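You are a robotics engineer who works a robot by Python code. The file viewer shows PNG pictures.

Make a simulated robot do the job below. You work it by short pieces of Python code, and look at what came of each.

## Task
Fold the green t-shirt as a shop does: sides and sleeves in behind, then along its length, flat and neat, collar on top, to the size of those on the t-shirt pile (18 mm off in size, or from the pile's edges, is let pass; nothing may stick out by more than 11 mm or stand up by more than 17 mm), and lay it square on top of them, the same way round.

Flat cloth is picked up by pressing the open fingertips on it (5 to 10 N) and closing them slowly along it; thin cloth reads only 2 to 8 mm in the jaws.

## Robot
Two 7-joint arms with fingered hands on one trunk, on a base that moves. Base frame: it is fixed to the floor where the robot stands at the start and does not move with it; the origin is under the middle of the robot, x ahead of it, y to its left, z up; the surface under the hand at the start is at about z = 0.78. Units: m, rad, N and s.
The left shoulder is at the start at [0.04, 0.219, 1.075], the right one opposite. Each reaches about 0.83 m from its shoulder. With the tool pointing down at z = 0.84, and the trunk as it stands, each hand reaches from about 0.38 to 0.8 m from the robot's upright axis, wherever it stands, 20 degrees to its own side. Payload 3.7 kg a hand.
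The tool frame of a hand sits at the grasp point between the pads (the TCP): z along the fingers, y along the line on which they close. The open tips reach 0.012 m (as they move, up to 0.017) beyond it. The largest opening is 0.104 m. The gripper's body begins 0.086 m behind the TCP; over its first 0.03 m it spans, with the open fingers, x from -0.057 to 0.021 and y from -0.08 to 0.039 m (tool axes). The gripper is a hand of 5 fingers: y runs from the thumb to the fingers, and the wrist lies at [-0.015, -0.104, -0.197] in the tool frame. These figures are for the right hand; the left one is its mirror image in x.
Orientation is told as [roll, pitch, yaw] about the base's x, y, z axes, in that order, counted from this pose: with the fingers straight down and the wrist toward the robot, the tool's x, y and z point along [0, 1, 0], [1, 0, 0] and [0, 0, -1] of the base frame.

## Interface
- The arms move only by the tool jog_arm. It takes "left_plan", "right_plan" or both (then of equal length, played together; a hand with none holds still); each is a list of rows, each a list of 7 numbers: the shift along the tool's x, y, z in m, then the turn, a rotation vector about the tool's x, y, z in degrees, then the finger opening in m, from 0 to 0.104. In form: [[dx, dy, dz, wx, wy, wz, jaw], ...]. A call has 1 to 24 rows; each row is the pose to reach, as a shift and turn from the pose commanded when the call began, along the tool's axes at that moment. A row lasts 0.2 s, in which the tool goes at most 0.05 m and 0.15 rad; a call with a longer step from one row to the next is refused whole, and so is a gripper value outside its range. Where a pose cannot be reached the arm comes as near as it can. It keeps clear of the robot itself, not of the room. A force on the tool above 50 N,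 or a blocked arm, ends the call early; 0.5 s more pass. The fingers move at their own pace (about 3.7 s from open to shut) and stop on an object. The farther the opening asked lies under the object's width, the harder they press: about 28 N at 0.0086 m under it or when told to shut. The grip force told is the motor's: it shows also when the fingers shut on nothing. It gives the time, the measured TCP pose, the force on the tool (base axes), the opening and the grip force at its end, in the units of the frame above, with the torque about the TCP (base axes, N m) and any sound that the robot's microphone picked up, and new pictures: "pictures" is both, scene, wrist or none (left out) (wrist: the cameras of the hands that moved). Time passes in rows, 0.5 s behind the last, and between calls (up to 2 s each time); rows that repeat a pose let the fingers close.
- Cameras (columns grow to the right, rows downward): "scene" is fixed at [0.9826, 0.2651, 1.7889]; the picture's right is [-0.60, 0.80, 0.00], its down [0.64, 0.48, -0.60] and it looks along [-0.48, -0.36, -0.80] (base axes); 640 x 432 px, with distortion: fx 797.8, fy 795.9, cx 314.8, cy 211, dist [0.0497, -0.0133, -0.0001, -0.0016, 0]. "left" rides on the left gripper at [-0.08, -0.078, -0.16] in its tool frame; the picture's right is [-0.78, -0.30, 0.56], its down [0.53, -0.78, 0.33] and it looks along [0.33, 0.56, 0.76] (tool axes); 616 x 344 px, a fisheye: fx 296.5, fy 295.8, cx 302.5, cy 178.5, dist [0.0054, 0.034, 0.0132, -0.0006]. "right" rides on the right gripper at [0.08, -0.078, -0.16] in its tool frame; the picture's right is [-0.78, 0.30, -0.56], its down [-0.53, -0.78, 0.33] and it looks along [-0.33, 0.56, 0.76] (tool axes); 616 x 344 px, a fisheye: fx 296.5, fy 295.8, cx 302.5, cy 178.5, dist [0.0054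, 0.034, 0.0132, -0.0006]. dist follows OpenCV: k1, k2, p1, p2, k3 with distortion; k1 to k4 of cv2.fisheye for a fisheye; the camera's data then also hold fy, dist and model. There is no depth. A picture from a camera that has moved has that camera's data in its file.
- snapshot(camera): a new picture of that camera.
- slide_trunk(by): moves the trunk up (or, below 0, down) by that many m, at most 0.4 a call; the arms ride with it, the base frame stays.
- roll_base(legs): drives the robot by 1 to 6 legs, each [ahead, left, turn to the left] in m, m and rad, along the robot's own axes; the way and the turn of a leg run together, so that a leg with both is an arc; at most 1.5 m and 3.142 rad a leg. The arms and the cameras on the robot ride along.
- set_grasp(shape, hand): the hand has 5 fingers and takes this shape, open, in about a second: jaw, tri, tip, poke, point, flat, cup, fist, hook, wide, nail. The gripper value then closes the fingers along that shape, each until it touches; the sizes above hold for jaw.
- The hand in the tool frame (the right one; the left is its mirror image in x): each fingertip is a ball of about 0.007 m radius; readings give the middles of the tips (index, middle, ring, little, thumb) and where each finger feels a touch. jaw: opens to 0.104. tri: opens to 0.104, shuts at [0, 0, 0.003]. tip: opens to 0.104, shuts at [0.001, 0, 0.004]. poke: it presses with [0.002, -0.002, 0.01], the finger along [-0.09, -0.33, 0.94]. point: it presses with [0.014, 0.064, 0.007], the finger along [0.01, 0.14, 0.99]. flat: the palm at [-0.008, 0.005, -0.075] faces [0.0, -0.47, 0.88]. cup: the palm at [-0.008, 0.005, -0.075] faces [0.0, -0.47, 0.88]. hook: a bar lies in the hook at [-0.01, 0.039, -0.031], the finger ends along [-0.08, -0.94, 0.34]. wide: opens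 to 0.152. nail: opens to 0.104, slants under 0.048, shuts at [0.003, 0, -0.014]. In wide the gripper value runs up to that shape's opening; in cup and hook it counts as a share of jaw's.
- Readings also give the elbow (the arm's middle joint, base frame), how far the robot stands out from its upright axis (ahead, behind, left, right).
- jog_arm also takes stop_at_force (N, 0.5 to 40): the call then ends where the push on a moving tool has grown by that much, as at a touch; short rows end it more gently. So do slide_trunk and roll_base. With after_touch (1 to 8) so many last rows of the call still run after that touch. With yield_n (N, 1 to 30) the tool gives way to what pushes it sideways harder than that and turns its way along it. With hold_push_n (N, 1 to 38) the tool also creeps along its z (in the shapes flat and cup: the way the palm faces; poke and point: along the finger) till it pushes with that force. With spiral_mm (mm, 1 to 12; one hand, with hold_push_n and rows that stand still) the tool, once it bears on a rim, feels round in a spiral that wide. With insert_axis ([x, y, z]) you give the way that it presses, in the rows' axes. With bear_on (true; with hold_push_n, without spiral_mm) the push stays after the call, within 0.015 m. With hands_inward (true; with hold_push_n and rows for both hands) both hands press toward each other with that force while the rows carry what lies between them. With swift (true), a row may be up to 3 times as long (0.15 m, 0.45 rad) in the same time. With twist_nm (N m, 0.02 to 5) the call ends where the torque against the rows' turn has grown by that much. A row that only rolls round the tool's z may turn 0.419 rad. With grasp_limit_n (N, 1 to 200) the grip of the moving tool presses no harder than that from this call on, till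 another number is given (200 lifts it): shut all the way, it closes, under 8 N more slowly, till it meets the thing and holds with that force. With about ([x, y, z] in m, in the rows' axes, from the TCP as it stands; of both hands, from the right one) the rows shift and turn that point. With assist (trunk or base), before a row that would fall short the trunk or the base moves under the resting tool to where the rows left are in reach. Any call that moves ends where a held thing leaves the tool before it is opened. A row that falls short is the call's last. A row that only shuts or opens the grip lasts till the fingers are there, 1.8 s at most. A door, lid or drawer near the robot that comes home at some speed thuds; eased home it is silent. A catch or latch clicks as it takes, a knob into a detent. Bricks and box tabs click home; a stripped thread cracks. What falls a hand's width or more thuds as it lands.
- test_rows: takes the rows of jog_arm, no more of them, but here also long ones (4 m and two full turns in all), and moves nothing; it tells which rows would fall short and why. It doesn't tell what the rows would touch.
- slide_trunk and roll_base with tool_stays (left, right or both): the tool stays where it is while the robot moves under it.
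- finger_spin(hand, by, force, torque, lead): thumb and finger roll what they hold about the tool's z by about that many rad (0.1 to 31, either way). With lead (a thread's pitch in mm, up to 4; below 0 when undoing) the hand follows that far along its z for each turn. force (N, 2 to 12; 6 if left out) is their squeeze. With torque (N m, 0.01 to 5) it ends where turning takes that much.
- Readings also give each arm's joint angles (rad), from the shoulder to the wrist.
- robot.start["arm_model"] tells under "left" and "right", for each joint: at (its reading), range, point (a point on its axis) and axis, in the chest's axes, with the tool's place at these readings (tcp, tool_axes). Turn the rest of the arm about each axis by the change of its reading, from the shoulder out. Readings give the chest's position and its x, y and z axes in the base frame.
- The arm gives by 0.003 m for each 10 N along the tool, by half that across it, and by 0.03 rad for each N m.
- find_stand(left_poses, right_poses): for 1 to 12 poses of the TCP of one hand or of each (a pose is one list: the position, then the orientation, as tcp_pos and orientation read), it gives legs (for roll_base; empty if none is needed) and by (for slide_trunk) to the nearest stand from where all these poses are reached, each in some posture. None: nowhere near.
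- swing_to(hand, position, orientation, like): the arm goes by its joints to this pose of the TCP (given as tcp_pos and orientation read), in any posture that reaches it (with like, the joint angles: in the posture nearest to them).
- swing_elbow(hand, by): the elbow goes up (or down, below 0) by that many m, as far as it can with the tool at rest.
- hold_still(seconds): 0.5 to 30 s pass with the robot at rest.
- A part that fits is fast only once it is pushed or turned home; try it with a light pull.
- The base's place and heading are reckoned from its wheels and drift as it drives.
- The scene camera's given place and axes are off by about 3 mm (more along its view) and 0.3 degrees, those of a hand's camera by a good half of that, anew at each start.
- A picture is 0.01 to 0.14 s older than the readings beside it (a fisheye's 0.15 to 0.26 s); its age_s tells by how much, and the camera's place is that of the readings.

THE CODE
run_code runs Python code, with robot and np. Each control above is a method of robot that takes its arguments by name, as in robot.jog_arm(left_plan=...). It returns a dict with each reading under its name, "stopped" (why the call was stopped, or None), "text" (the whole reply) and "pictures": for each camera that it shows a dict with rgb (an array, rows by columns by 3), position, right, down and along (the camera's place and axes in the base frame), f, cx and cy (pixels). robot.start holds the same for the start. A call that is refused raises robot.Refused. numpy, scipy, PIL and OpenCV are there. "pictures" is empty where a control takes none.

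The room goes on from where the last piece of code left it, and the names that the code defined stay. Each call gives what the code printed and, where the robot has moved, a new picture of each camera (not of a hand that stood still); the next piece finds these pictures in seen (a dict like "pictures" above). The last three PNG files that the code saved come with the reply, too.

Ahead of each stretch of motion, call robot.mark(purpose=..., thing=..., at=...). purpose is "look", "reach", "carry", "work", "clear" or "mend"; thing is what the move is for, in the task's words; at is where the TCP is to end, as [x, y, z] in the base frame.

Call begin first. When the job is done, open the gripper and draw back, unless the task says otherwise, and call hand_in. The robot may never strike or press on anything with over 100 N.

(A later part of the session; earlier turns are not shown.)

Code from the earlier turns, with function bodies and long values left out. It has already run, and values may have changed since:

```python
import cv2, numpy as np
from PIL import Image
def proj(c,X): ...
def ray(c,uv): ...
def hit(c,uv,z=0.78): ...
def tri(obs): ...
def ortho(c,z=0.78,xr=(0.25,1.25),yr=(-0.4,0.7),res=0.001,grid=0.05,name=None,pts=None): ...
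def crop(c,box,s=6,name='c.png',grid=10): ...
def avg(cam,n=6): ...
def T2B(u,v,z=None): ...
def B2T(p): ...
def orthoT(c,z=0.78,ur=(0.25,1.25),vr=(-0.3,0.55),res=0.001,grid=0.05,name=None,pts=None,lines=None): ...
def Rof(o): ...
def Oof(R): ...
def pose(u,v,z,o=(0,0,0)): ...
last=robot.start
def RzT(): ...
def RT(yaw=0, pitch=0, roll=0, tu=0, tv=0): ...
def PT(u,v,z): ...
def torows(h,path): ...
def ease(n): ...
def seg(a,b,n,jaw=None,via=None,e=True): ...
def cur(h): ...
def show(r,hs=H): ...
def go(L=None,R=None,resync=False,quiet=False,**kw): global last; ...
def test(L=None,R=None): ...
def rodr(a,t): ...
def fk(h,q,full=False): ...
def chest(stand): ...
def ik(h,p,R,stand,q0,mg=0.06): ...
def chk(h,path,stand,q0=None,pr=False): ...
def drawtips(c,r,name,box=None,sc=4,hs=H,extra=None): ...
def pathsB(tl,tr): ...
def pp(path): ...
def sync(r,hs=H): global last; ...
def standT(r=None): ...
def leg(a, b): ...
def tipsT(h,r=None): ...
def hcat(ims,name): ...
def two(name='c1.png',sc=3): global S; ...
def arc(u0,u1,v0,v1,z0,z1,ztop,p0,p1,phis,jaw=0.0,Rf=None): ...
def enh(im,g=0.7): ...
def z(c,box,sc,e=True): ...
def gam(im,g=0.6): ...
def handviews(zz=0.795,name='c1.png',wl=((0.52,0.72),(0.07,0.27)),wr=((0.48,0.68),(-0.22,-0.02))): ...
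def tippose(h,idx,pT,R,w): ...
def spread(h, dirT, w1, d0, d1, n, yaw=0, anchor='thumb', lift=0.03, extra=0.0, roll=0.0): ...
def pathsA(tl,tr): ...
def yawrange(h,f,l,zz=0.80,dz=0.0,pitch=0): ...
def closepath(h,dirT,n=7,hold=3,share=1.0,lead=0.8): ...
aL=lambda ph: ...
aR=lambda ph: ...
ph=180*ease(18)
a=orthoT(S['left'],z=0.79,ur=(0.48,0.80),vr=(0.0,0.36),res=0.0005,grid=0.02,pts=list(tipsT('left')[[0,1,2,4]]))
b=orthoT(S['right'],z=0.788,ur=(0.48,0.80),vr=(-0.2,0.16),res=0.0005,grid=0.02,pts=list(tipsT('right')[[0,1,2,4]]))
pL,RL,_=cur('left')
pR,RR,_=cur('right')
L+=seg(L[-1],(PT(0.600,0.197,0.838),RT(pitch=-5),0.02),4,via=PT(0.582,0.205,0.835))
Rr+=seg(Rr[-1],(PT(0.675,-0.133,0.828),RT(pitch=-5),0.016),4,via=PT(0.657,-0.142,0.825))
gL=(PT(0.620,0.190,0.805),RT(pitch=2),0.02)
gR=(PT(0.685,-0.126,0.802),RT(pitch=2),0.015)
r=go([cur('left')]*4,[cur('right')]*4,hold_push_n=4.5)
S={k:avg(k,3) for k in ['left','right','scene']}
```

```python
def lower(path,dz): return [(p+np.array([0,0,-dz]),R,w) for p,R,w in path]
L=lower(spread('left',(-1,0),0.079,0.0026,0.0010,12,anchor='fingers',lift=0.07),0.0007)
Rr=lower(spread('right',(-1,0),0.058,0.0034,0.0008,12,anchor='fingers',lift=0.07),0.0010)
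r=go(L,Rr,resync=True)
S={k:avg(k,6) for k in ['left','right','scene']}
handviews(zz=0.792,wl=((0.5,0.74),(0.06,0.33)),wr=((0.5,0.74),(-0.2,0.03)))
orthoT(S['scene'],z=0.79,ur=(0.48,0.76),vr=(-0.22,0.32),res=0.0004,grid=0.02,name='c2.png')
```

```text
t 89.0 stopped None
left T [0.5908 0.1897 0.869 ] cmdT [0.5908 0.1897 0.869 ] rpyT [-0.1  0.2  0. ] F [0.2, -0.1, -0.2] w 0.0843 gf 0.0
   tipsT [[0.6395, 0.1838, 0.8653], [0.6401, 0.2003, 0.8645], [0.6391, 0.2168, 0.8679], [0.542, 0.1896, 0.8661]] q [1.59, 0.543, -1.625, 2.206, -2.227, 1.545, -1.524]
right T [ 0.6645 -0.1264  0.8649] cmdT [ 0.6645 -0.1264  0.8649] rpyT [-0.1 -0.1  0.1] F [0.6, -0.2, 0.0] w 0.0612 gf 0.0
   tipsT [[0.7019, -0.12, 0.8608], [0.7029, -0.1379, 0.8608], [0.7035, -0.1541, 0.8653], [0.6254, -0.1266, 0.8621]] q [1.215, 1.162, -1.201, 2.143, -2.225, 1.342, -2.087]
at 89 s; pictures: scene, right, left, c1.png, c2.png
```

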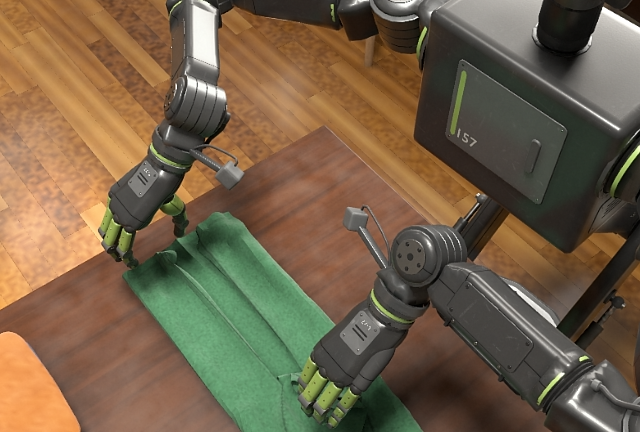

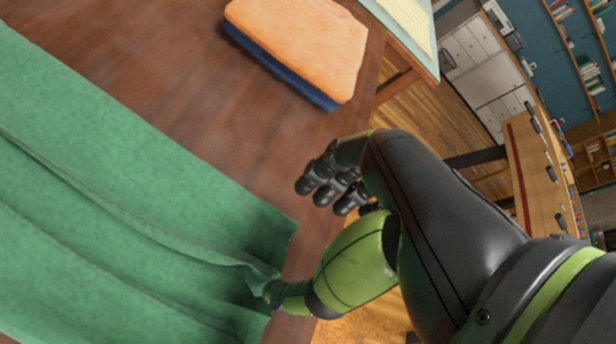

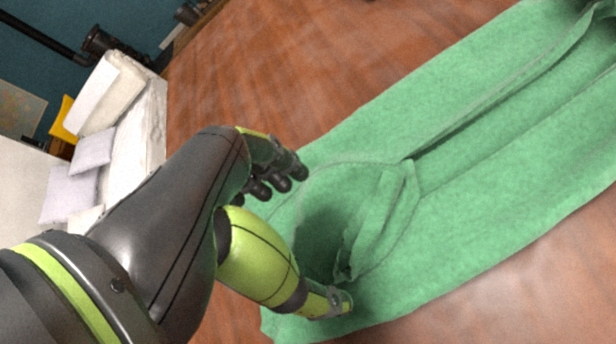

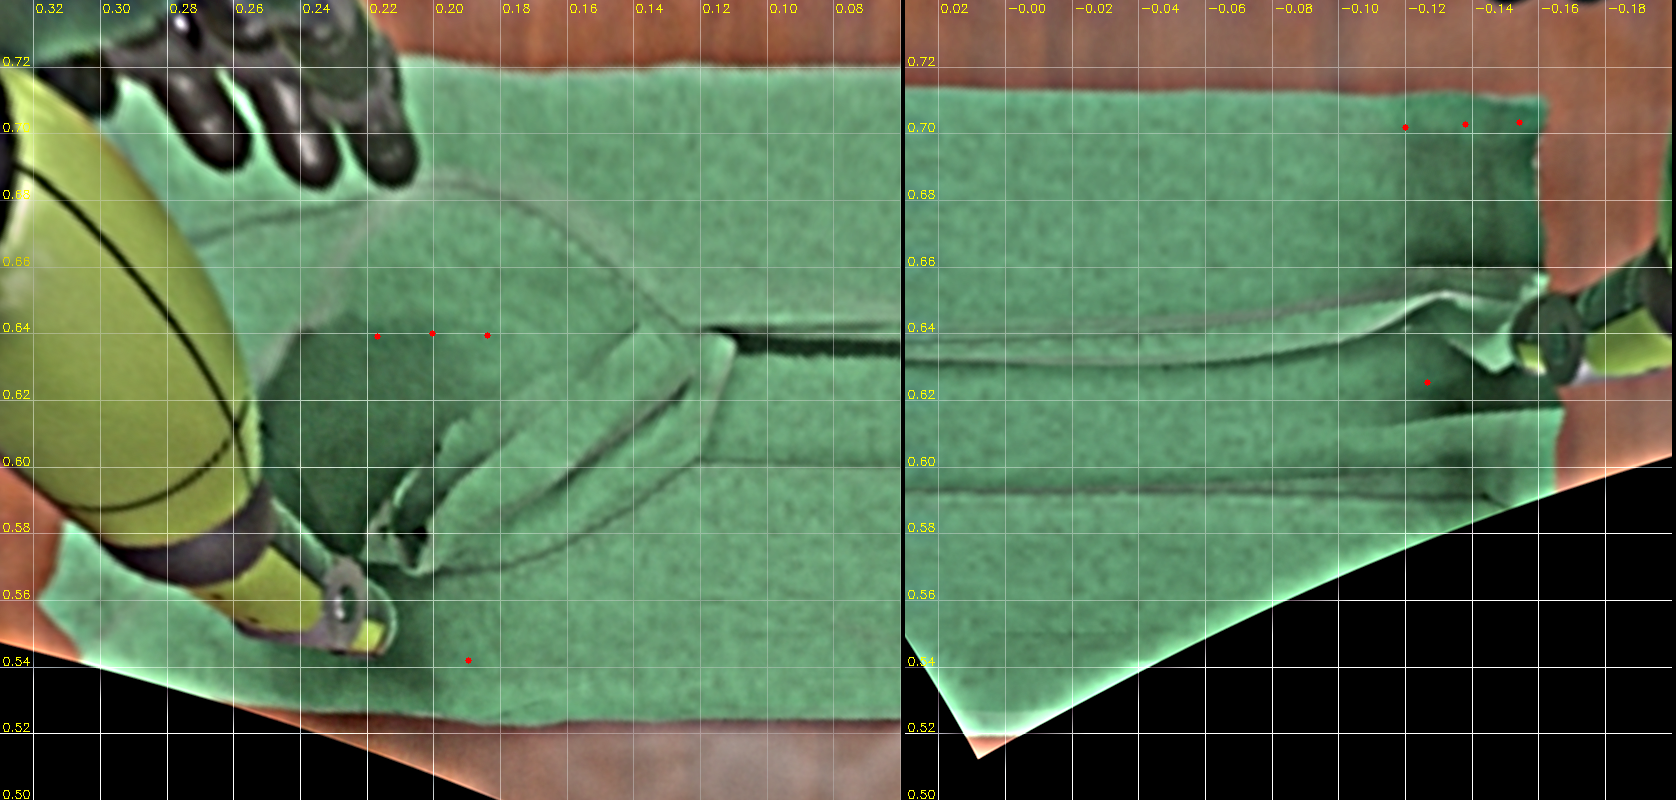

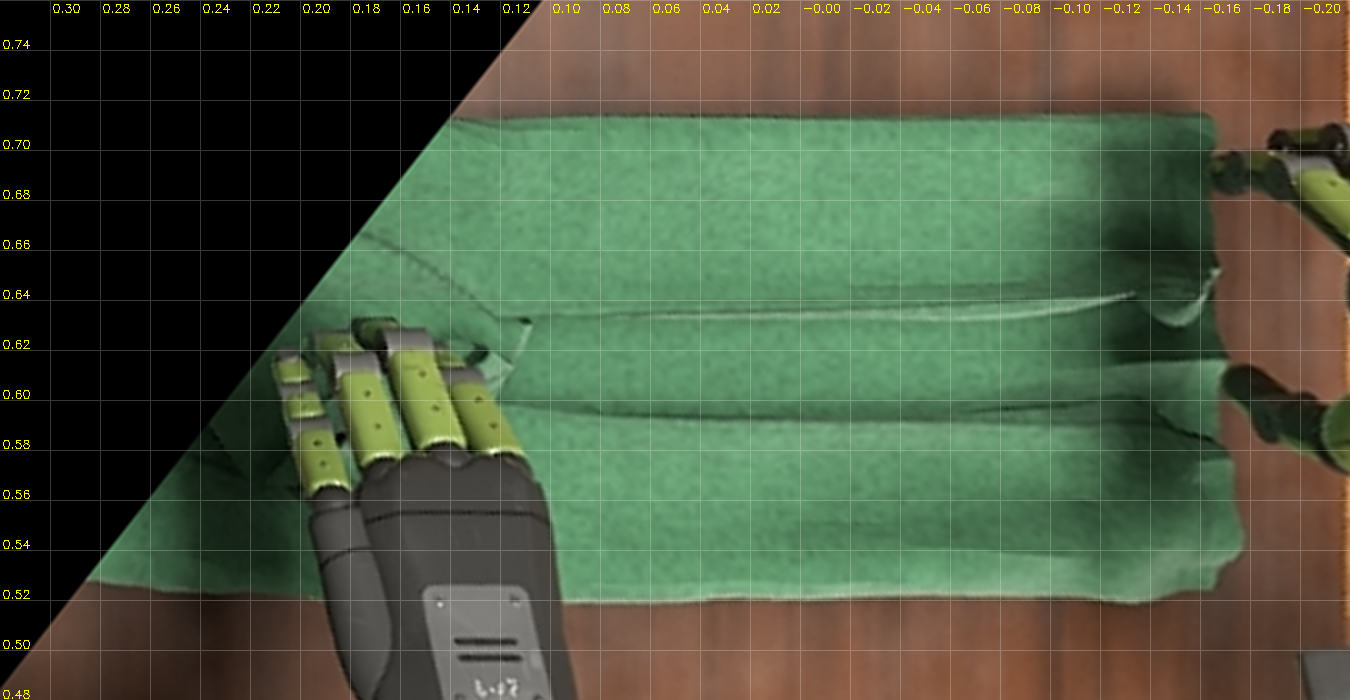

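```python
gL=(PT(0.611,0.197,0.803),RT(yaw=20,pitch=1),0.02); gR=(PT(0.673,-0.134,0.800),RT(pitch=0),0.018)
robot.mark(purpose='mend',thing='green t-shirt, turned-back cuff and hem corner',at=list(gL[0]))
L=seg(cur('left'),gL,13,via=PT(0.611,0.197,0.86)); Rr=seg(cur('right'),gR,13,via=PT(0.675,-0.134,0.86))
r=go(L,Rr,resync=True,quiet=True); print(r['left_force'],r['right_force'],r['left_wrist_torque'],r['right_wrist_torque'])
r=go([cur('left')]*3,[cur('right')]*3,hold_push_n=5); print(r['left_wrist_torque'],r['right_wrist_torque'])
S={k:avg(k,3) for k in ['left','right','scene']}
handviews(zz=0.794,wl=((0.5,0.73),(0.08,0.31)),wr=((0.55,0.78),(-0.2,0.03)))
```

```text
[0.2, 0.0, 0.8] [0.0, -0.4, 0.2] [-0.01, 0.03, -0.01] [0.04, 0.0, 0.04]
t 93.1 stopped None
left T [0.6103 0.1968 0.8008] cmdT [0.6103 0.1968 0.8008] rpyT [ 0.2  0.9 19.9] F [0.3, -0.1, 2.2] w 0.0196 gf 0.0
   tipsT [[0.6283, 0.197, 0.7971], [0.6225, 0.2124, 0.7965], [0.6171, 0.2286, 0.8003], [0.593, 0.1902, 0.798]] q [1.457, 0.426, -1.716, 2.039, -2.342, 1.667, -1.225]
right T [ 0.6734 -0.1331  0.7978] cmdT [ 0.6734 -0.1331  0.7978] rpyT [-0.1 -0.3  0.1] F [-0.6, 0.0, 4.8] w 0.0182 gf 0.0
   tipsT [[0.6897, -0.1262, 0.7933], [0.6894, -0.1444, 0.7937], [0.6902, -0.1612, 0.7982], [0.6562, -0.1323, 0.7949]] q [1.075, 1.15, -1.265, 2.066, -2.386, 1.183, -2.054]
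[0.03, 0.01, 0.0] [0.02, 0.01, 0.0]
at 93 s; pictures: scene, right, left, c1.png
```

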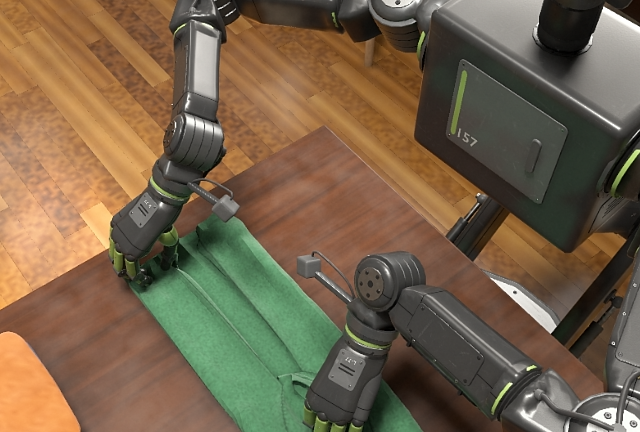

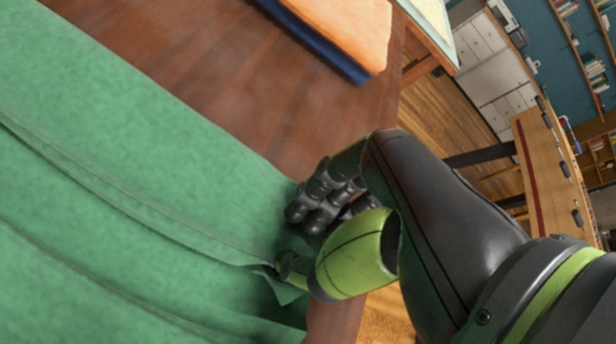

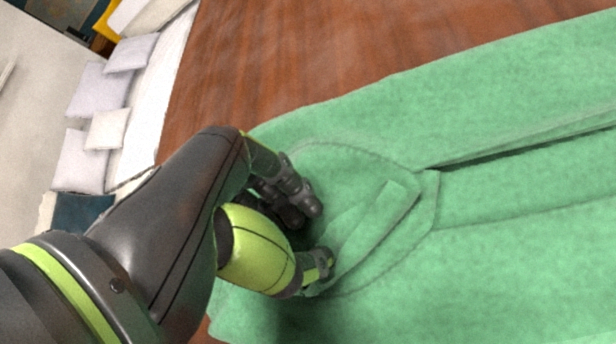

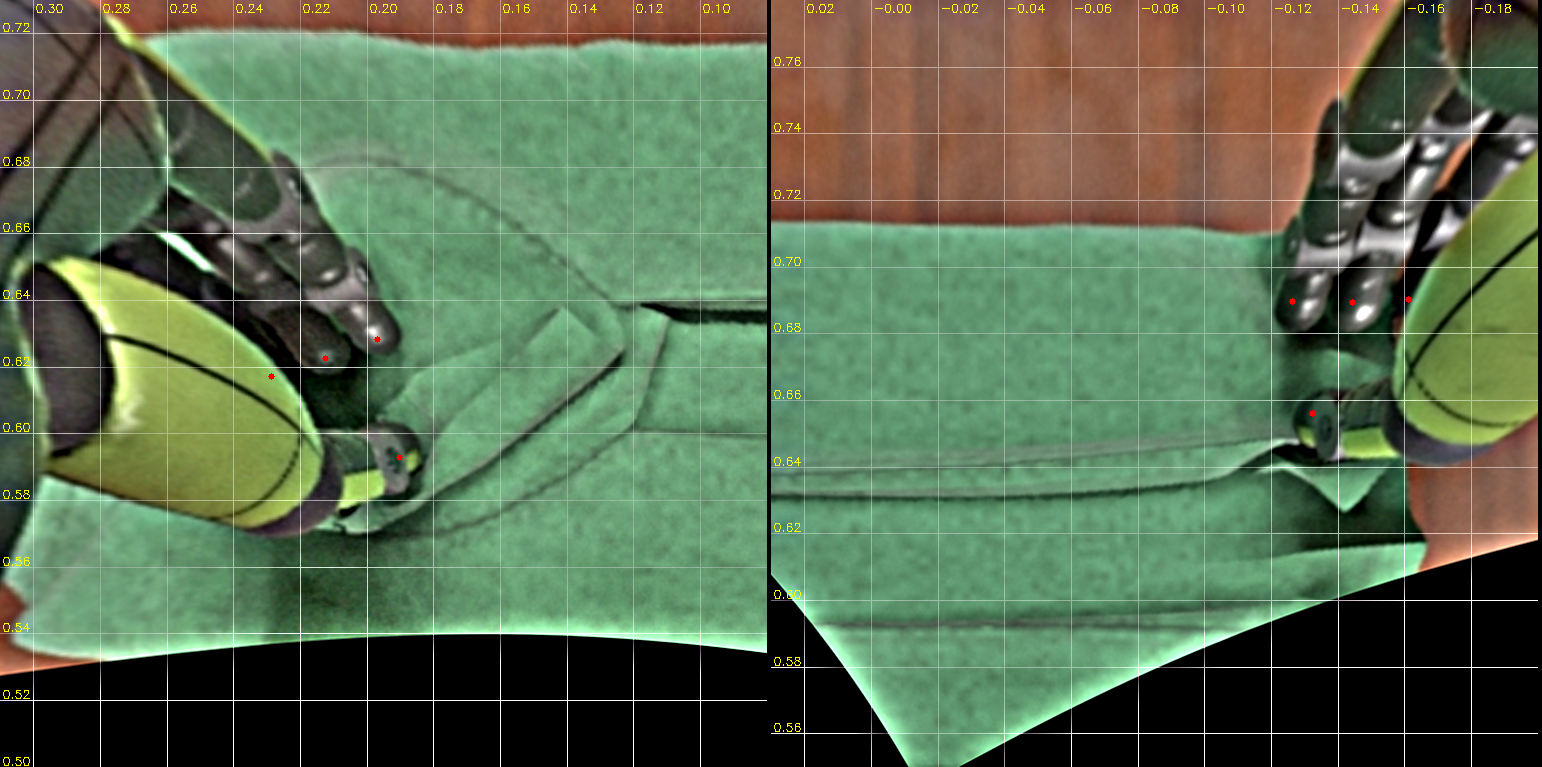

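```python
L=lower(spread('left',(-1,0),0.074,0.0012,-0.0012,12,yaw=20,anchor='fingers',lift=0.07),0.0012)
Rr=lower(spread('right',(-1,0),0.056,0.0012,-0.0006,12,anchor='fingers',lift=0.07),0.0002)
r=go(L,Rr,resync=True)
S={k:avg(k,6) for k in ['left','right','scene']}
handviews(zz=0.792,wl=((0.5,0.74),(0.06,0.33)),wr=((0.5,0.74),(-0.2,0.03)))
orthoT(S['scene'],z=0.79,ur=(0.48,0.76),vr=(-0.22,0.32),res=0.0004,grid=0.02,name='c2.png')
```

```text
t 98.0 stopped None
left T [0.5851 0.1879 0.867 ] cmdT [0.5851 0.1879 0.867 ] rpyT [ 0.1 -1.3 20.1] F [0.0, 0.0, 0.0] w 0.0788 gf 0.0
   tipsT [[0.6299, 0.1979, 0.8644], [0.6245, 0.2135, 0.8637], [0.6186, 0.2289, 0.8681], [0.5413, 0.1712, 0.8631]] q [1.639, 0.393, -1.686, 2.166, -2.166, 1.77, -1.122]
right T [ 0.6544 -0.133   0.8637] cmdT [ 0.6544 -0.133   0.8637] rpyT [-0.1 -1.3 -0.1] F [0.3, -0.3, -0.4] w 0.0584 gf 0.0
   tipsT [[0.692, -0.1269, 0.8604], [0.691, -0.1452, 0.8627], [0.6908, -0.1602, 0.8645], [0.6172, -0.134, 0.86]] q [1.197, 1.213, -1.203, 2.194, -2.25, 1.318, -2.065]
at 98 s; pictures: scene, right, left, c1.png, c2.png
```

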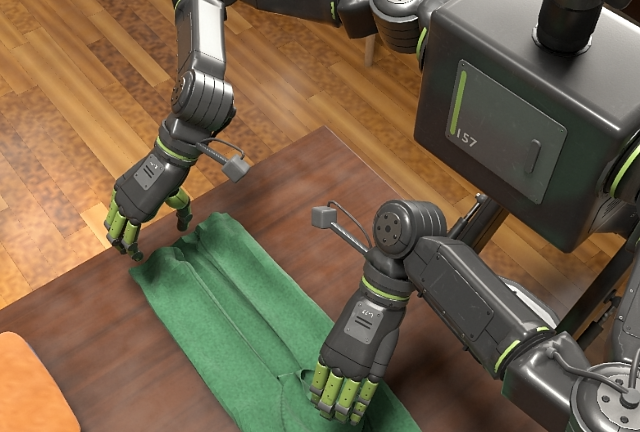

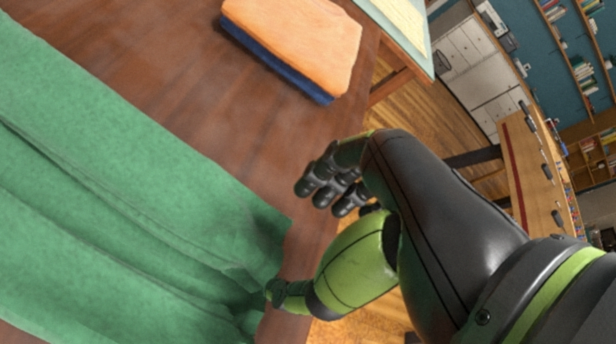

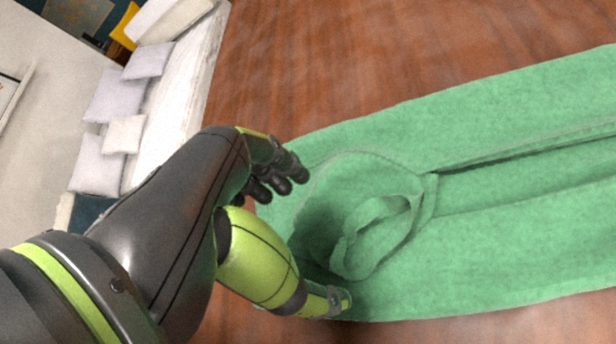

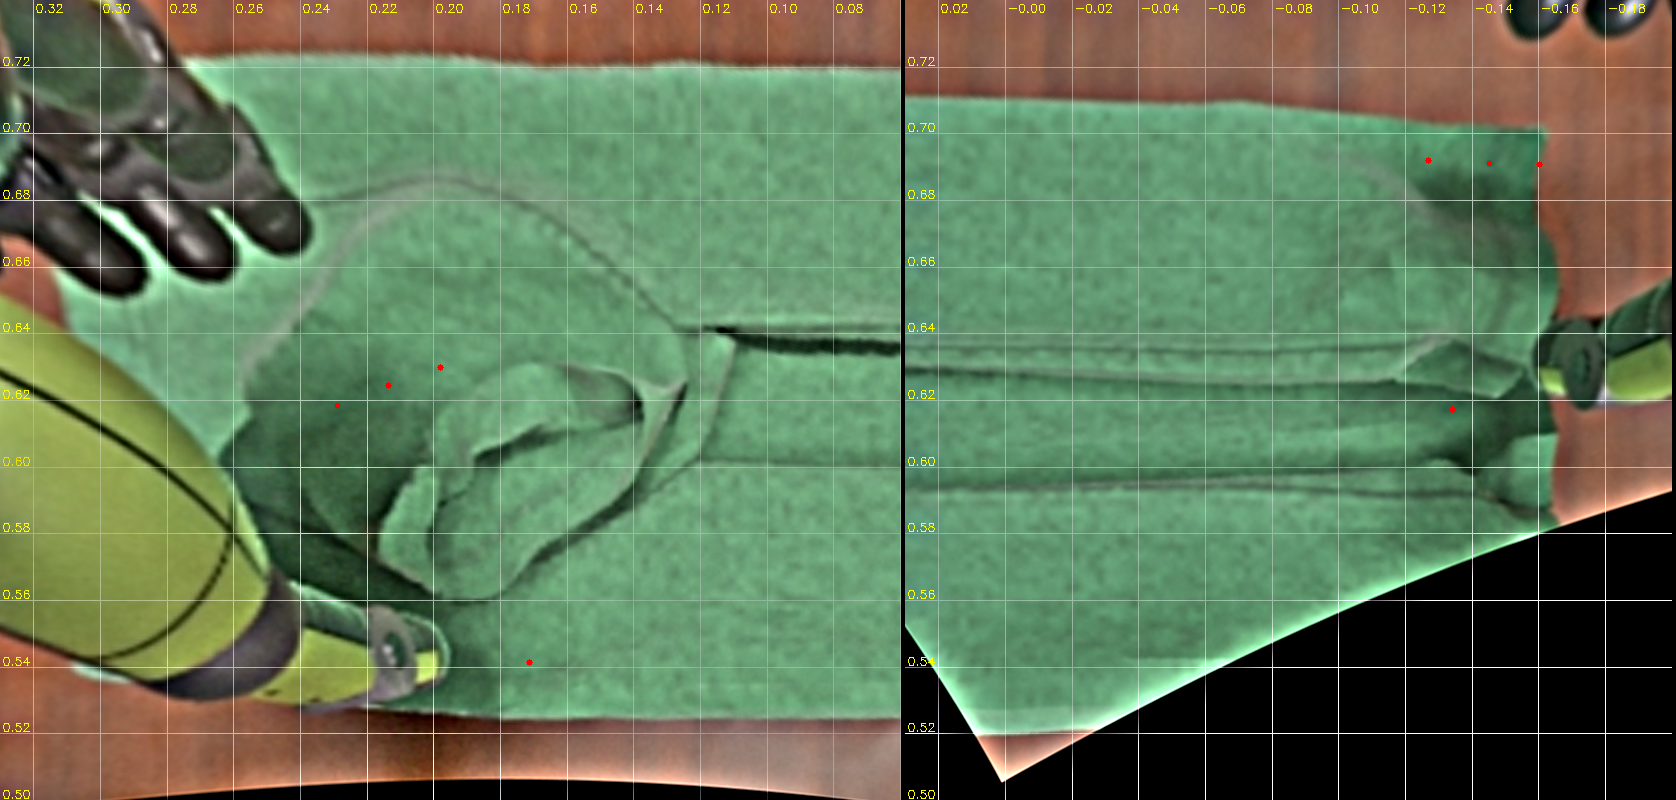

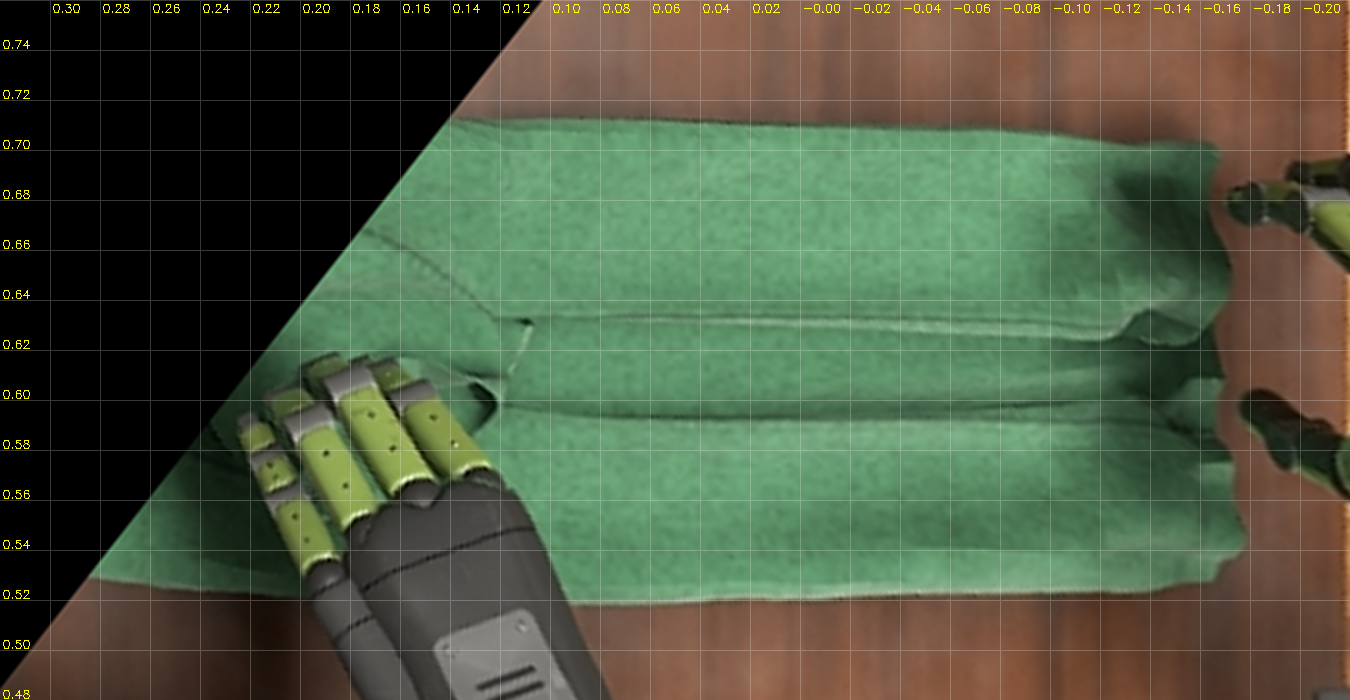

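```python
qL=np.array(last['left_joint angles']); qR=np.array(last['right_joint angles'])
RL_=-9; RR_=9   # lean the hands apart
print('cam left',np.round(RzT().T@RT(roll=RL_)@np.array([-0.08,-0.078,-0.16]),3),'cam right',np.round(RzT().T@RT(roll=RR_)@np.array([0.08,-0.078,-0.16]),3))
def RH(yaw,pitch,roll): # roll first (about the closing line), then pitch, then yaw
    return RT(yaw=yaw,pitch=pitch,roll=roll)
for dz in (0,-0.08,-0.16):
  for f in (0.50,0.58,0.66,0.74):
    out=[]
    for pit in (0,-20,-30,-40,-50):
        out.append((PT(f,0.075,0.795),RH(0,pit,RL_)))
    print(dz,f,chk('left',out,(0,0,0,dz),np.array([1.44,0.2,-1.56,1.3,-2,1.3,-2.1])))
```

```text
cam left [-0.078 -0.054  0.171] cam right [-0.078  0.054  0.171]
0 0.5 [0, 10, 30, 48, 65]
0 0.58 [0, 2, 26, 48, 68]
0 0.66 [0, 0, 19, 43, 66]
0 0.74 [14, 0, 6, 33, 58]
-0.08 0.5 [0, 0, 11, 29, 45]
-0.08 0.58 [0, 0, 9, 31, 51]
-0.08 0.66 [0, 0, 2, 28, 51]
-0.08 0.74 [8, 0, 0, 20, 46]
-0.16 0.5 [0, 0, 0, 10, 27]
-0.16 0.58 [0, 0, 0, 13, 34]
-0.16 0.66 [0, 0, 0, 11, 35]
-0.16 0.74 [9, 0, 0, 5, 31]
at 98 s; pictures: none, as the robot has not moved
```

```python
def both(u0,u1,v,zz,pit,roll=12,toe=0):
    return (PT(u0,v,zz),RT(yaw=90-toe,pitch=pit,roll=-roll)),(PT(u1,v,zz),RT(yaw=90+toe,pitch=pit,roll=roll))
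def chk2(seq,stand,pr=False):
    a=chk('left',[s_[0] for s_ in seq],stand,np.array([1.3,0.3,-1.56,1.5,-2.2,1.3,-2.0]),pr); b=chk('right',[s_[1] for s_ in seq],stand,np.array([1.3,0.6,-1.4,1.5,-2.2,1.3,-2.2]),pr); return a,b
s1=[both(0.533,0.695,-0.156,0.80,5,4,15),both(0.527,0.701,-0.244,0.80,5,4,15),both(0.534,0.699,-0.238,0.78,-32),both(0.534,0.699,-0.203,0.78,-32),both(0.534,0.699,-0.225,0.80,-32),both(0.534,0.699,-0.13,0.92,-25),both(0.534,0.699,-0.03,0.99,-20)]
s2=[both(0.534,0.699,-0.03,0.99,-20),both(0.534,0.699,0.1,0.93,0),both(0.534,0.699,0.2,0.82,20),both(0.534,0.699,0.24,0.84,10)]
for dz in (-0.12,-0.16,-0.2):
    for vb in (-0.68,-0.72,-0.76): print(dz,vb,chk2(s1,(0.617,vb,90,dz)))
    for vb in (-0.38,-0.42,-0.46): print('   end',dz,vb,chk2(s2,(0.617,vb,90,dz)))
chk2(s1,(0.617,-0.72,90,-0.16),True); chk2(s2,(0.617,-0.42,90,-0.16),True)
```

```text
-0.12 -0.68 ([0, 0, 17, 18, 12, 0, 0], [0, 0, 15, 16, 10, 0, 0])
-0.12 -0.72 ([0, 0, 18, 17, 12, 0, 0], [0, 0, 17, 16, 11, 0, 0])
-0.12 -0.76 ([0, 0, 17, 16, 10, 0, 0], [0, 0, 16, 15, 9, 0, 0])
   end -0.12 -0.38 ([0, 0, 0, 0], [0, 0, 0, 0])
   end -0.12 -0.42 ([0, 0, 0, 0], [0, 0, 0, 0])
   end -0.12 -0.46 ([0, 0, 0, 3], [0, 0, 0, 4])
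-0.16 -0.68 ([0, 0, 5, 5, 0, 0, 0], [0, 0, 4, 4, 0, 0, 0])
-0.16 -0.72 ([0, 0, 5, 5, 0, 0, 0], [0, 0, 4, 3, 0, 0, 0])
-0.16 -0.76 ([0, 0, 4, 3, 0, 0, 0], [0, 0, 3, 2, 0, 0, 0])
   end -0.16 -0.38 ([0, 0, 0, 0], [0, 0, 0, 0])
   end -0.16 -0.42 ([0, 0, 0, 0], [0, 0, 0, 0])
   end -0.16 -0.46 ([0, 0, 2, 8], [0, 0, 3, 9])
-0.2 -0.68 ([0, 0, 0, 0, 0, 0, 0], [0, 0, 0, 0, 0, 0, 0])
-0.2 -0.72 ([0, 0, 0, 0, 0, 0, 0], [0, 0, 0, 0, 0, 0, 0])
-0.2 -0.76 ([0, 0, 0, 0, 0, 0, 0], [0, 0, 0, 0, 0, 0, 0])
   end -0.2 -0.38 ([0, 0, 0, 0], [0, 0, 0, 0])
   end -0.2 -0.42 ([0, 0, 0, 0], [0, 0, 0, 0])
   end -0.2 -0.46 ([0, 0, 7, 14], [0, 0, 9, 15])
   [ 1.57  0.5  -1.31  1.49 -1.92  1.36 -2.4 ] 0 elbow [ 0.26 -0.39  0.92] wrist [ 0.49 -0.22  0.99]
   [ 1.56  0.66 -1.3   1.89 -1.92  1.45 -2.17] 0 elbow [ 0.22 -0.41  0.92] wrist [ 0.48 -0.3   0.99]
   [ 2.03  0.64 -2.17  2.3  -2.8   1.22 -1.  ] 5 elbow [ 0.22 -0.44  1.02] wrist [ 0.48 -0.4   0.89]
   [ 1.99  0.64 -2.14  2.17 -2.8   1.13 -1.06] 5 elbow [ 0.22 -0.43  1.01] wrist [ 0.48 -0.37  0.89]
   [ 2.04  0.67 -2.13  2.26 -2.78  1.18 -1.06] 0 elbow [ 0.21 -0.44  1.02] wrist [ 0.48 -0.39  0.91]
   [ 2.17  0.59 -1.95  1.75 -2.13  0.89 -1.63] 0 elbow [ 0.24 -0.45  1.06] wrist [ 0.48 -0.28  1.05]
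   [ 2.05  0.33 -1.74  1.   -1.71  0.92 -2.3 ] 0 elbow [ 0.32 -0.4   1.05] wrist [ 0.48 -0.17  1.13]
   [ 1.53  0.47 -1.25  1.48 -1.96  1.41 -2.41] 0 elbow [ 0.96 -0.39  0.91] wrist [ 0.74 -0.22  0.99]
   [ 1.51  0.62 -1.23  1.88 -1.96  1.51 -2.17] 0 elbow [ 1.   -0.41  0.9 ] wrist [ 0.74 -0.3   0.99]
   [ 2.03  0.63 -2.17  2.3  -2.8   1.23 -1.  ] 4 elbow [ 1.01 -0.43  1.02] wrist [ 0.75 -0.41  0.89]
   [ 2.    0.62 -2.15  2.17 -2.8   1.13 -1.04] 3 elbow [ 1.01 -0.43  1.02] wrist [ 0.75 -0.37  0.89]
   [ 2.06  0.65 -2.14  2.26 -2.77  1.18 -1.04] 0 elbow [ 1.02 -0.44  1.03] wrist [ 0.75 -0.39  0.91]
   [ 2.19  0.58 -1.96  1.74 -2.12  0.89 -1.63] 0 elbow [ 0.99 -0.45  1.07] wrist [ 0.75 -0.28  1.05]
   [ 2.05  0.32 -1.74  0.99 -1.7   0.92 -2.3 ] 0 elbow [ 0.92 -0.4   1.05] wrist [ 0.75 -0.17  1.13]
   [ 1.91  0.67 -1.04  2.22 -1.91  1.76 -1.66] 0 elbow [ 0.21 -0.14  1.01] wrist [ 0.48 -0.17  1.13]
   [ 1.73  0.54 -1.15  1.65 -1.89  1.6  -2.03] 0 elbow [ 0.25 -0.1   0.97] wrist [0.48 0.01 1.11]
   [ 1.61  0.24 -1.2   0.85 -1.83  1.53 -2.46] 0 elbow [ 0.34 -0.07  0.93] wrist [0.48 0.18 1.02]
   [ 1.65  0.2  -1.21  0.76 -1.89  1.38 -2.52] 0 elbow [ 0.35 -0.06  0.95] wrist [0.48 0.19 1.03]
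   [ 1.88  0.65 -1.    2.21 -1.93  1.79 -1.67] 0 elbow [ 1.01 -0.13  1.01] wrist [ 0.75 -0.17  1.13]
   [ 1.71  0.52 -1.11  1.64 -1.91  1.63 -2.03] 0 elbow [ 0.98 -0.1   0.96] wrist [0.75 0.01 1.11]
   [ 1.6   0.22 -1.17  0.83 -1.86  1.54 -2.47] 0 elbow [ 0.89 -0.06  0.93] wrist [0.75 0.18 1.02]
   [ 1.64  0.18 -1.18  0.74 -1.92  1.39 -2.53] 0 elbow [ 0.88 -0.06  0.94] wrist [0.75 0.19 1.03]
at 98 s; pictures: none, as the robot has not moved
```

```python
def bothD(u,zz,pit,yaw=2,roll=12):
    return (PT(u,0.022,zz),RT(yaw=yaw,pitch=pit,roll=-roll)),(PT(u,-0.143,zz),RT(yaw=yaw,pitch=pit,roll=roll))
for yaw in (2,12):
  s3=[bothD(0.88,1.07,-10,yaw),bothD(0.95,0.98,0,yaw),bothD(1.09,0.845,10,yaw),bothD(1.09,0.84,25,yaw),bothD(1.13,0.86,10,yaw)]
  for st_ in [(0.55,-0.45,30),(0.6,-0.42,20),(0.65,-0.42,20),(0.65,-0.45,35),(0.7,-0.45,35),(0.7,-0.5,45),(0.75,-0.5,55),(0.68,-0.40,10)]:
    print(yaw,st_,chk2(s3,(*st_,0.0)))
```

```text
2 (0.55, -0.45, 30) ([0, 9, 52, 73, 68], [0, 0, 0, 0, 0])
2 (0.6, -0.42, 20) ([0, 0, 9, 22, 20], [0, 0, 0, 0, 0])
2 (0.65, -0.42, 20) ([0, 0, 0, 7, 6], [0, 0, 0, 0, 0])
2 (0.65, -0.45, 35) ([1, 4, 29, 44, 40], [0, 0, 0, 0, 0])
2 (0.7, -0.45, 35) ([1, 3, 19, 28, 27], [0, 0, 0, 0, 0])
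2 (0.7, -0.5, 45) ([36, 36, 54, 68, 64], [0, 0, 0, 0, 0])
2 (0.75, -0.5, 55) ([50, 47, 61, 73, 69], [0, 0, 0, 0, 0])
2 (0.68, -0.4, 10) ([0, 0, 0, 0, 0], [5, 0, 0, 0, 0])
12 (0.55, -0.45, 30) ([0, 0, 29, 56, 48], [0, 0, 0, 0, 0])
12 (0.6, -0.42, 20) ([0, 0, 0, 0, 0], [0, 0, 0, 0, 0])
12 (0.65, -0.42, 20) ([0, 0, 0, 0, 0], [0, 0, 0, 0, 0])
12 (0.65, -0.45, 35) ([0, 0, 3, 22, 15], [0, 0, 0, 0, 0])
12 (0.7, -0.45, 35) ([0, 0, 0, 4, 0], [0, 0, 0, 0, 0])
12 (0.7, -0.5, 45) ([7, 6, 29, 46, 39], [0, 0, 0, 0, 0])
12 (0.75, -0.5, 55) ([20, 17, 35, 51, 44], [0, 0, 0, 0, 0])
12 (0.68, -0.4, 10) ([0, 0, 0, 0, 0], [0, 0, 0, 0, 0])
at 98 s; pictures: none, as the robot has not moved
```

```python
def simleg(a,lg,n=20):
    u,v,h=a[0],a[1],np.radians(a[2]); out=[]
    for i in range(n):
        hm=h+lg[2]/n/2
        u+=(lg[0]*np.cos(hm)-lg[1]*np.sin(hm))/n; v+=(lg[0]*np.sin(hm)+lg[1]*np.cos(hm))/n; h+=lg[2]/n; out.append((u,v,np.degrees(h)))
    return out
def rel(st_,f,l):
    h=np.radians(st_[2]); return np.array([st_[0]+f*np.cos(h)-l*np.sin(h),st_[1]+f*np.sin(h)+l*np.cos(h)])
way=[standT()[:3],(-0.09,-0.10,10),(0.617,-0.72,90)]
legs=[leg(a,b) for a,b in zip(way[:-1],way[1:])]; print(np.round(legs,3))
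tr=[]
for a,lg in zip(way,legs): tr+=simleg(a,lg)
print('to table leg',min(np.hypot(t[0]-0.32,t[1]+0.19) for t in tr))
print('rear to stool',min(np.linalg.norm(rel(t,-0.42,l)-np.array([-0.458,-0.904])) for t in tr for l in (-0.2,0,0.2)))
print(np.round(tr[19::4],2))
st0=standT()
def relpose(st_,f,l,zz,yaw=0,pitch=0,roll=0,w=0.067):
    q=rel(st_,f,l); return (PT(q[0],q[1],zz),RT(yaw=st_[2]+yaw,pitch=pitch,roll=roll),w)
gL=relpose(st0,0.555,0.086,1.06,-15,5,-4); gR=relpose(st0,0.555,-0.080,1.06,15,5,4)
L=seg(cur('left'),gL,9); Rr=seg(cur('right'),gR,9)
test(L,Rr)
```

```text
[[-0.289 -0.175  0.103]
 [-0.022 -1.021  1.396]]
to table leg 0.32685885199417075
rear to stool 0.25304409183898957
[[-9.0e-02 -1.0e-01  1.0e+01]
 [-3.0e-02 -2.9e-01  2.6e+01]
 [ 8.0e-02 -4.7e-01  4.2e+01]
 [ 2.3e-01 -6.0e-01  5.8e+01]
 [ 4.2e-01 -6.9e-01  7.4e+01]
 [ 6.2e-01 -7.2e-01  9.0e+01]]
every row is in reach
left fingertips at the last pose, as now bent (base frame): [[0.797, 0.015, 1.052], [0.804, 0.03, 1.051], [0.812, 0.045, 1.054], [0.822, 0.058, 1.066], [0.716, 0.06, 1.061]]
right fingertips at the last pose, as now bent (base frame): [[0.764, -0.114, 1.053], [0.765, -0.131, 1.053], [0.766, -0.147, 1.055], [0.77, -0.164, 1.066], [0.69, -0.127, 1.06]]
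at 98 s; pictures: scene
```

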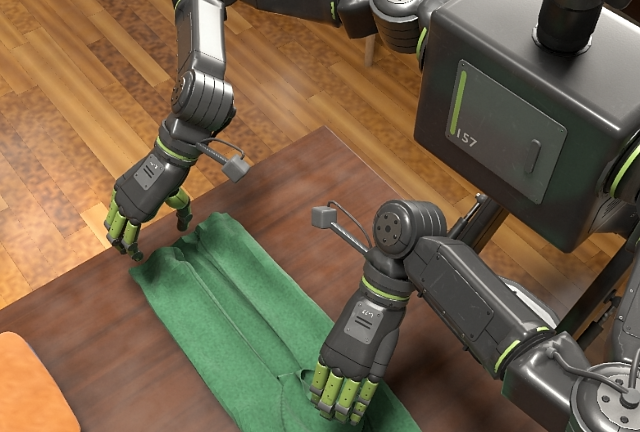

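```python
robot.mark(purpose='reach',thing='green t-shirt, hem corners',at=list(PT(0.533,-0.156,0.80)))
r=go(L,Rr,resync=True,quiet=True)
A4={k:avg(k,4) for k in ['left','right','scene']}
r=robot.roll_base(legs=legs); sync(r); print(r['stopped'],standT()); show(r)
A5={k:avg(k,6) for k in ['left','right','scene']}
ims=[enh(orthoT(c,z=0.788,ur=(0.46,0.78),vr=(-0.26,0.38),res=0.0008,grid=0.02)) for c in (A4['scene'],A4['left'],A4['right'])]
Image.fromarray(np.vstack(ims)).save('c1.png')
ims=[enh(orthoT(c,z=0.788,ur=(0.46,0.78),vr=(-0.26,0.38),res=0.0008,grid=0.02)) for c in (A5['scene'],A5['left'],A5['right'])]
Image.fromarray(np.vstack(ims)).save('c2.png')
```

```text
None (np.float64(0.5977493499371956), np.float64(-0.7208363854923389), np.float64(87.09268218648373), np.float64(-0.005800000000000027))
t 108.4 stopped None
left T [ 0.5403 -0.1634  1.0575] cmdT [ 0.5403 -0.1634  1.0575] rpyT [-4.2  5.  72.3] F [-0.1, -0.1, 0.2] w 0.0675 gf 0.0
   tipsT [[0.5585, -0.1259, 1.0505], [0.5419, -0.1216, 1.0489], [0.5274, -0.116, 1.0533], [0.5281, -0.2031, 1.0578]] q [1.864, 0.508, -1.381, 1.457, -1.672, 1.463, -2.402]
right T [ 0.7074 -0.1709  1.058 ] cmdT [ 0.7074 -0.1709  1.058 ] rpyT [  4.    5.1 102.2] F [0.5, 0.0, -0.2] w 0.0651 gf 0.2
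   tipsT [[0.6934, -0.1338, 1.0512], [0.7093, -0.1286, 1.0507], [0.7252, -0.1254, 1.0523], [0.7162, -0.2117, 1.058]] q [1.689, 0.45, -1.101, 1.449, -1.857, 1.637, -2.442]
at 108 s; pictures: scene, right, left, c1.png, c2.png
```

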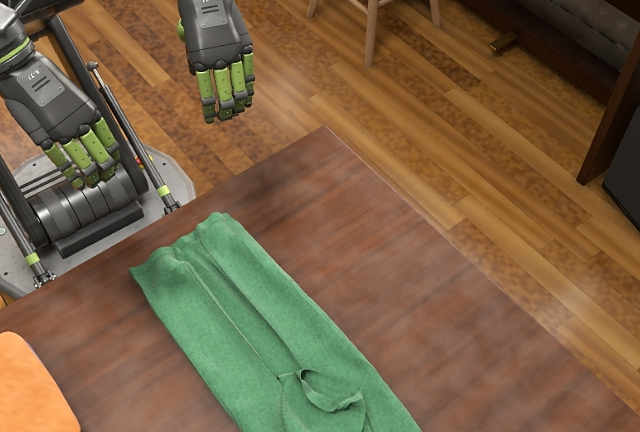

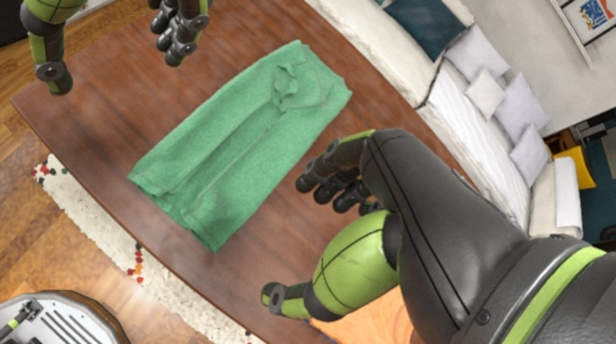

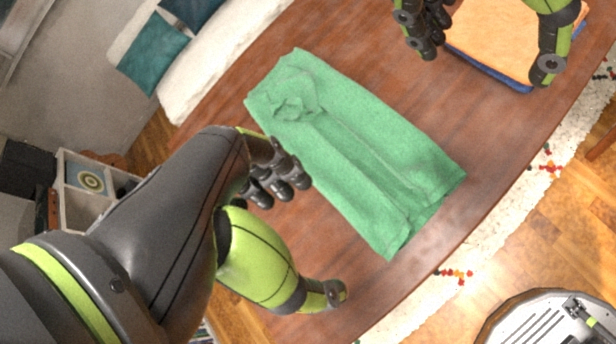

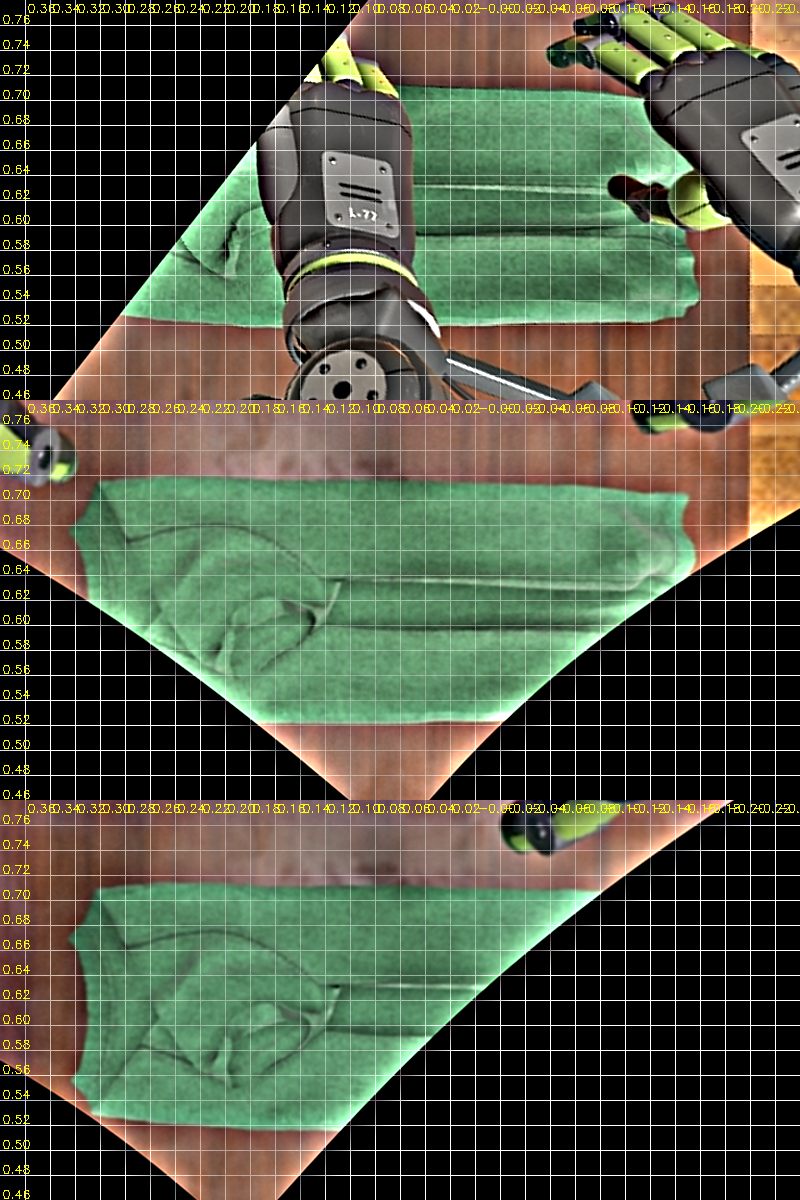

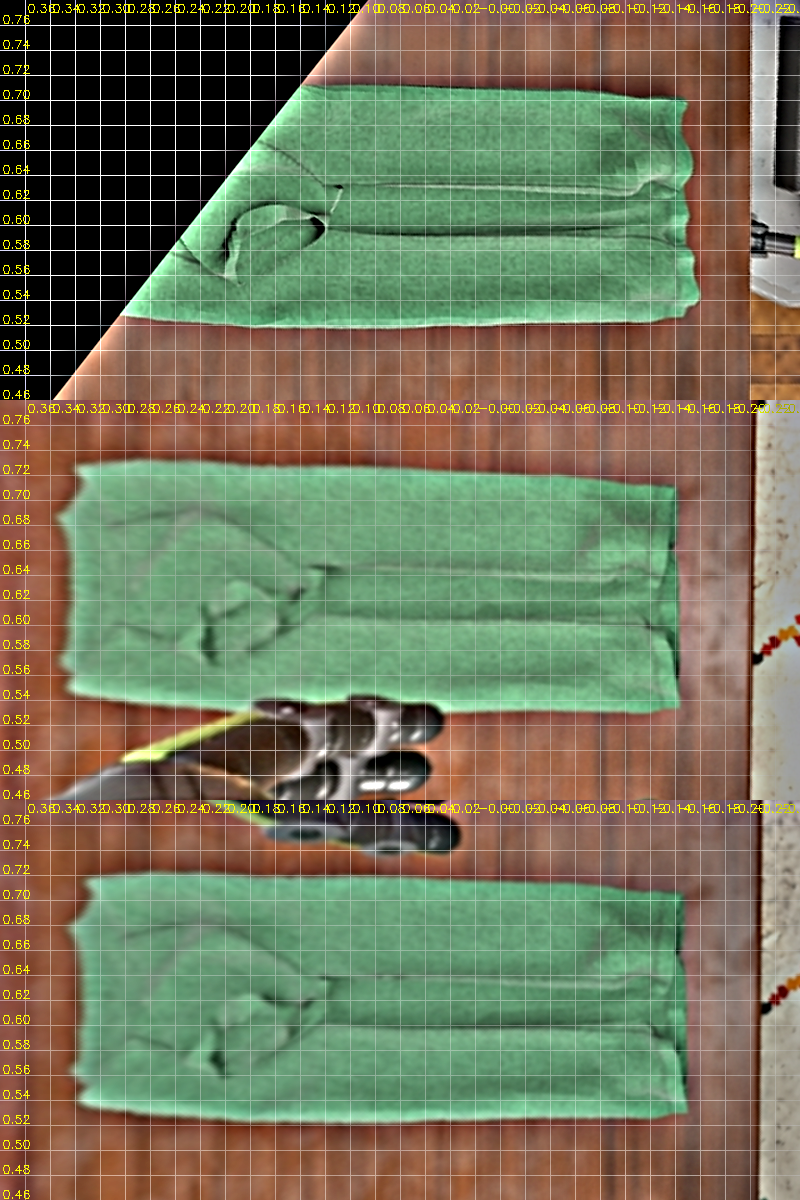

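```python
for c,uvs in ((A5['left'],[(470,285),(540,190),(410,335),(600,170)]),(A5['right'],[(135,285),(40,180),(210,338)])):
    print([np.round(B2T(hit(c,uv,0.0)[0])[:2],2).tolist() for uv in uvs])
ims=[enh(orthoT(c,z=0.795,ur=(0.53,0.67),vr=(0.1,0.26),res=0.00035,grid=0.02)) for c in (A5['scene'],A4['right'],S['left'])]
hcat(ims,'c1.png')
crop(A5['scene'],(260,350,390,432),8,'c2.png',grid=10)
```

```text
[[0.61, -0.33], [1.07, -0.29], [0.3, -0.31], [1.31, -0.44]]
[[0.63, -0.33], [0.06, -0.3], [0.99, -0.32]]
at 108 s; pictures: c1.png, c2.png
```

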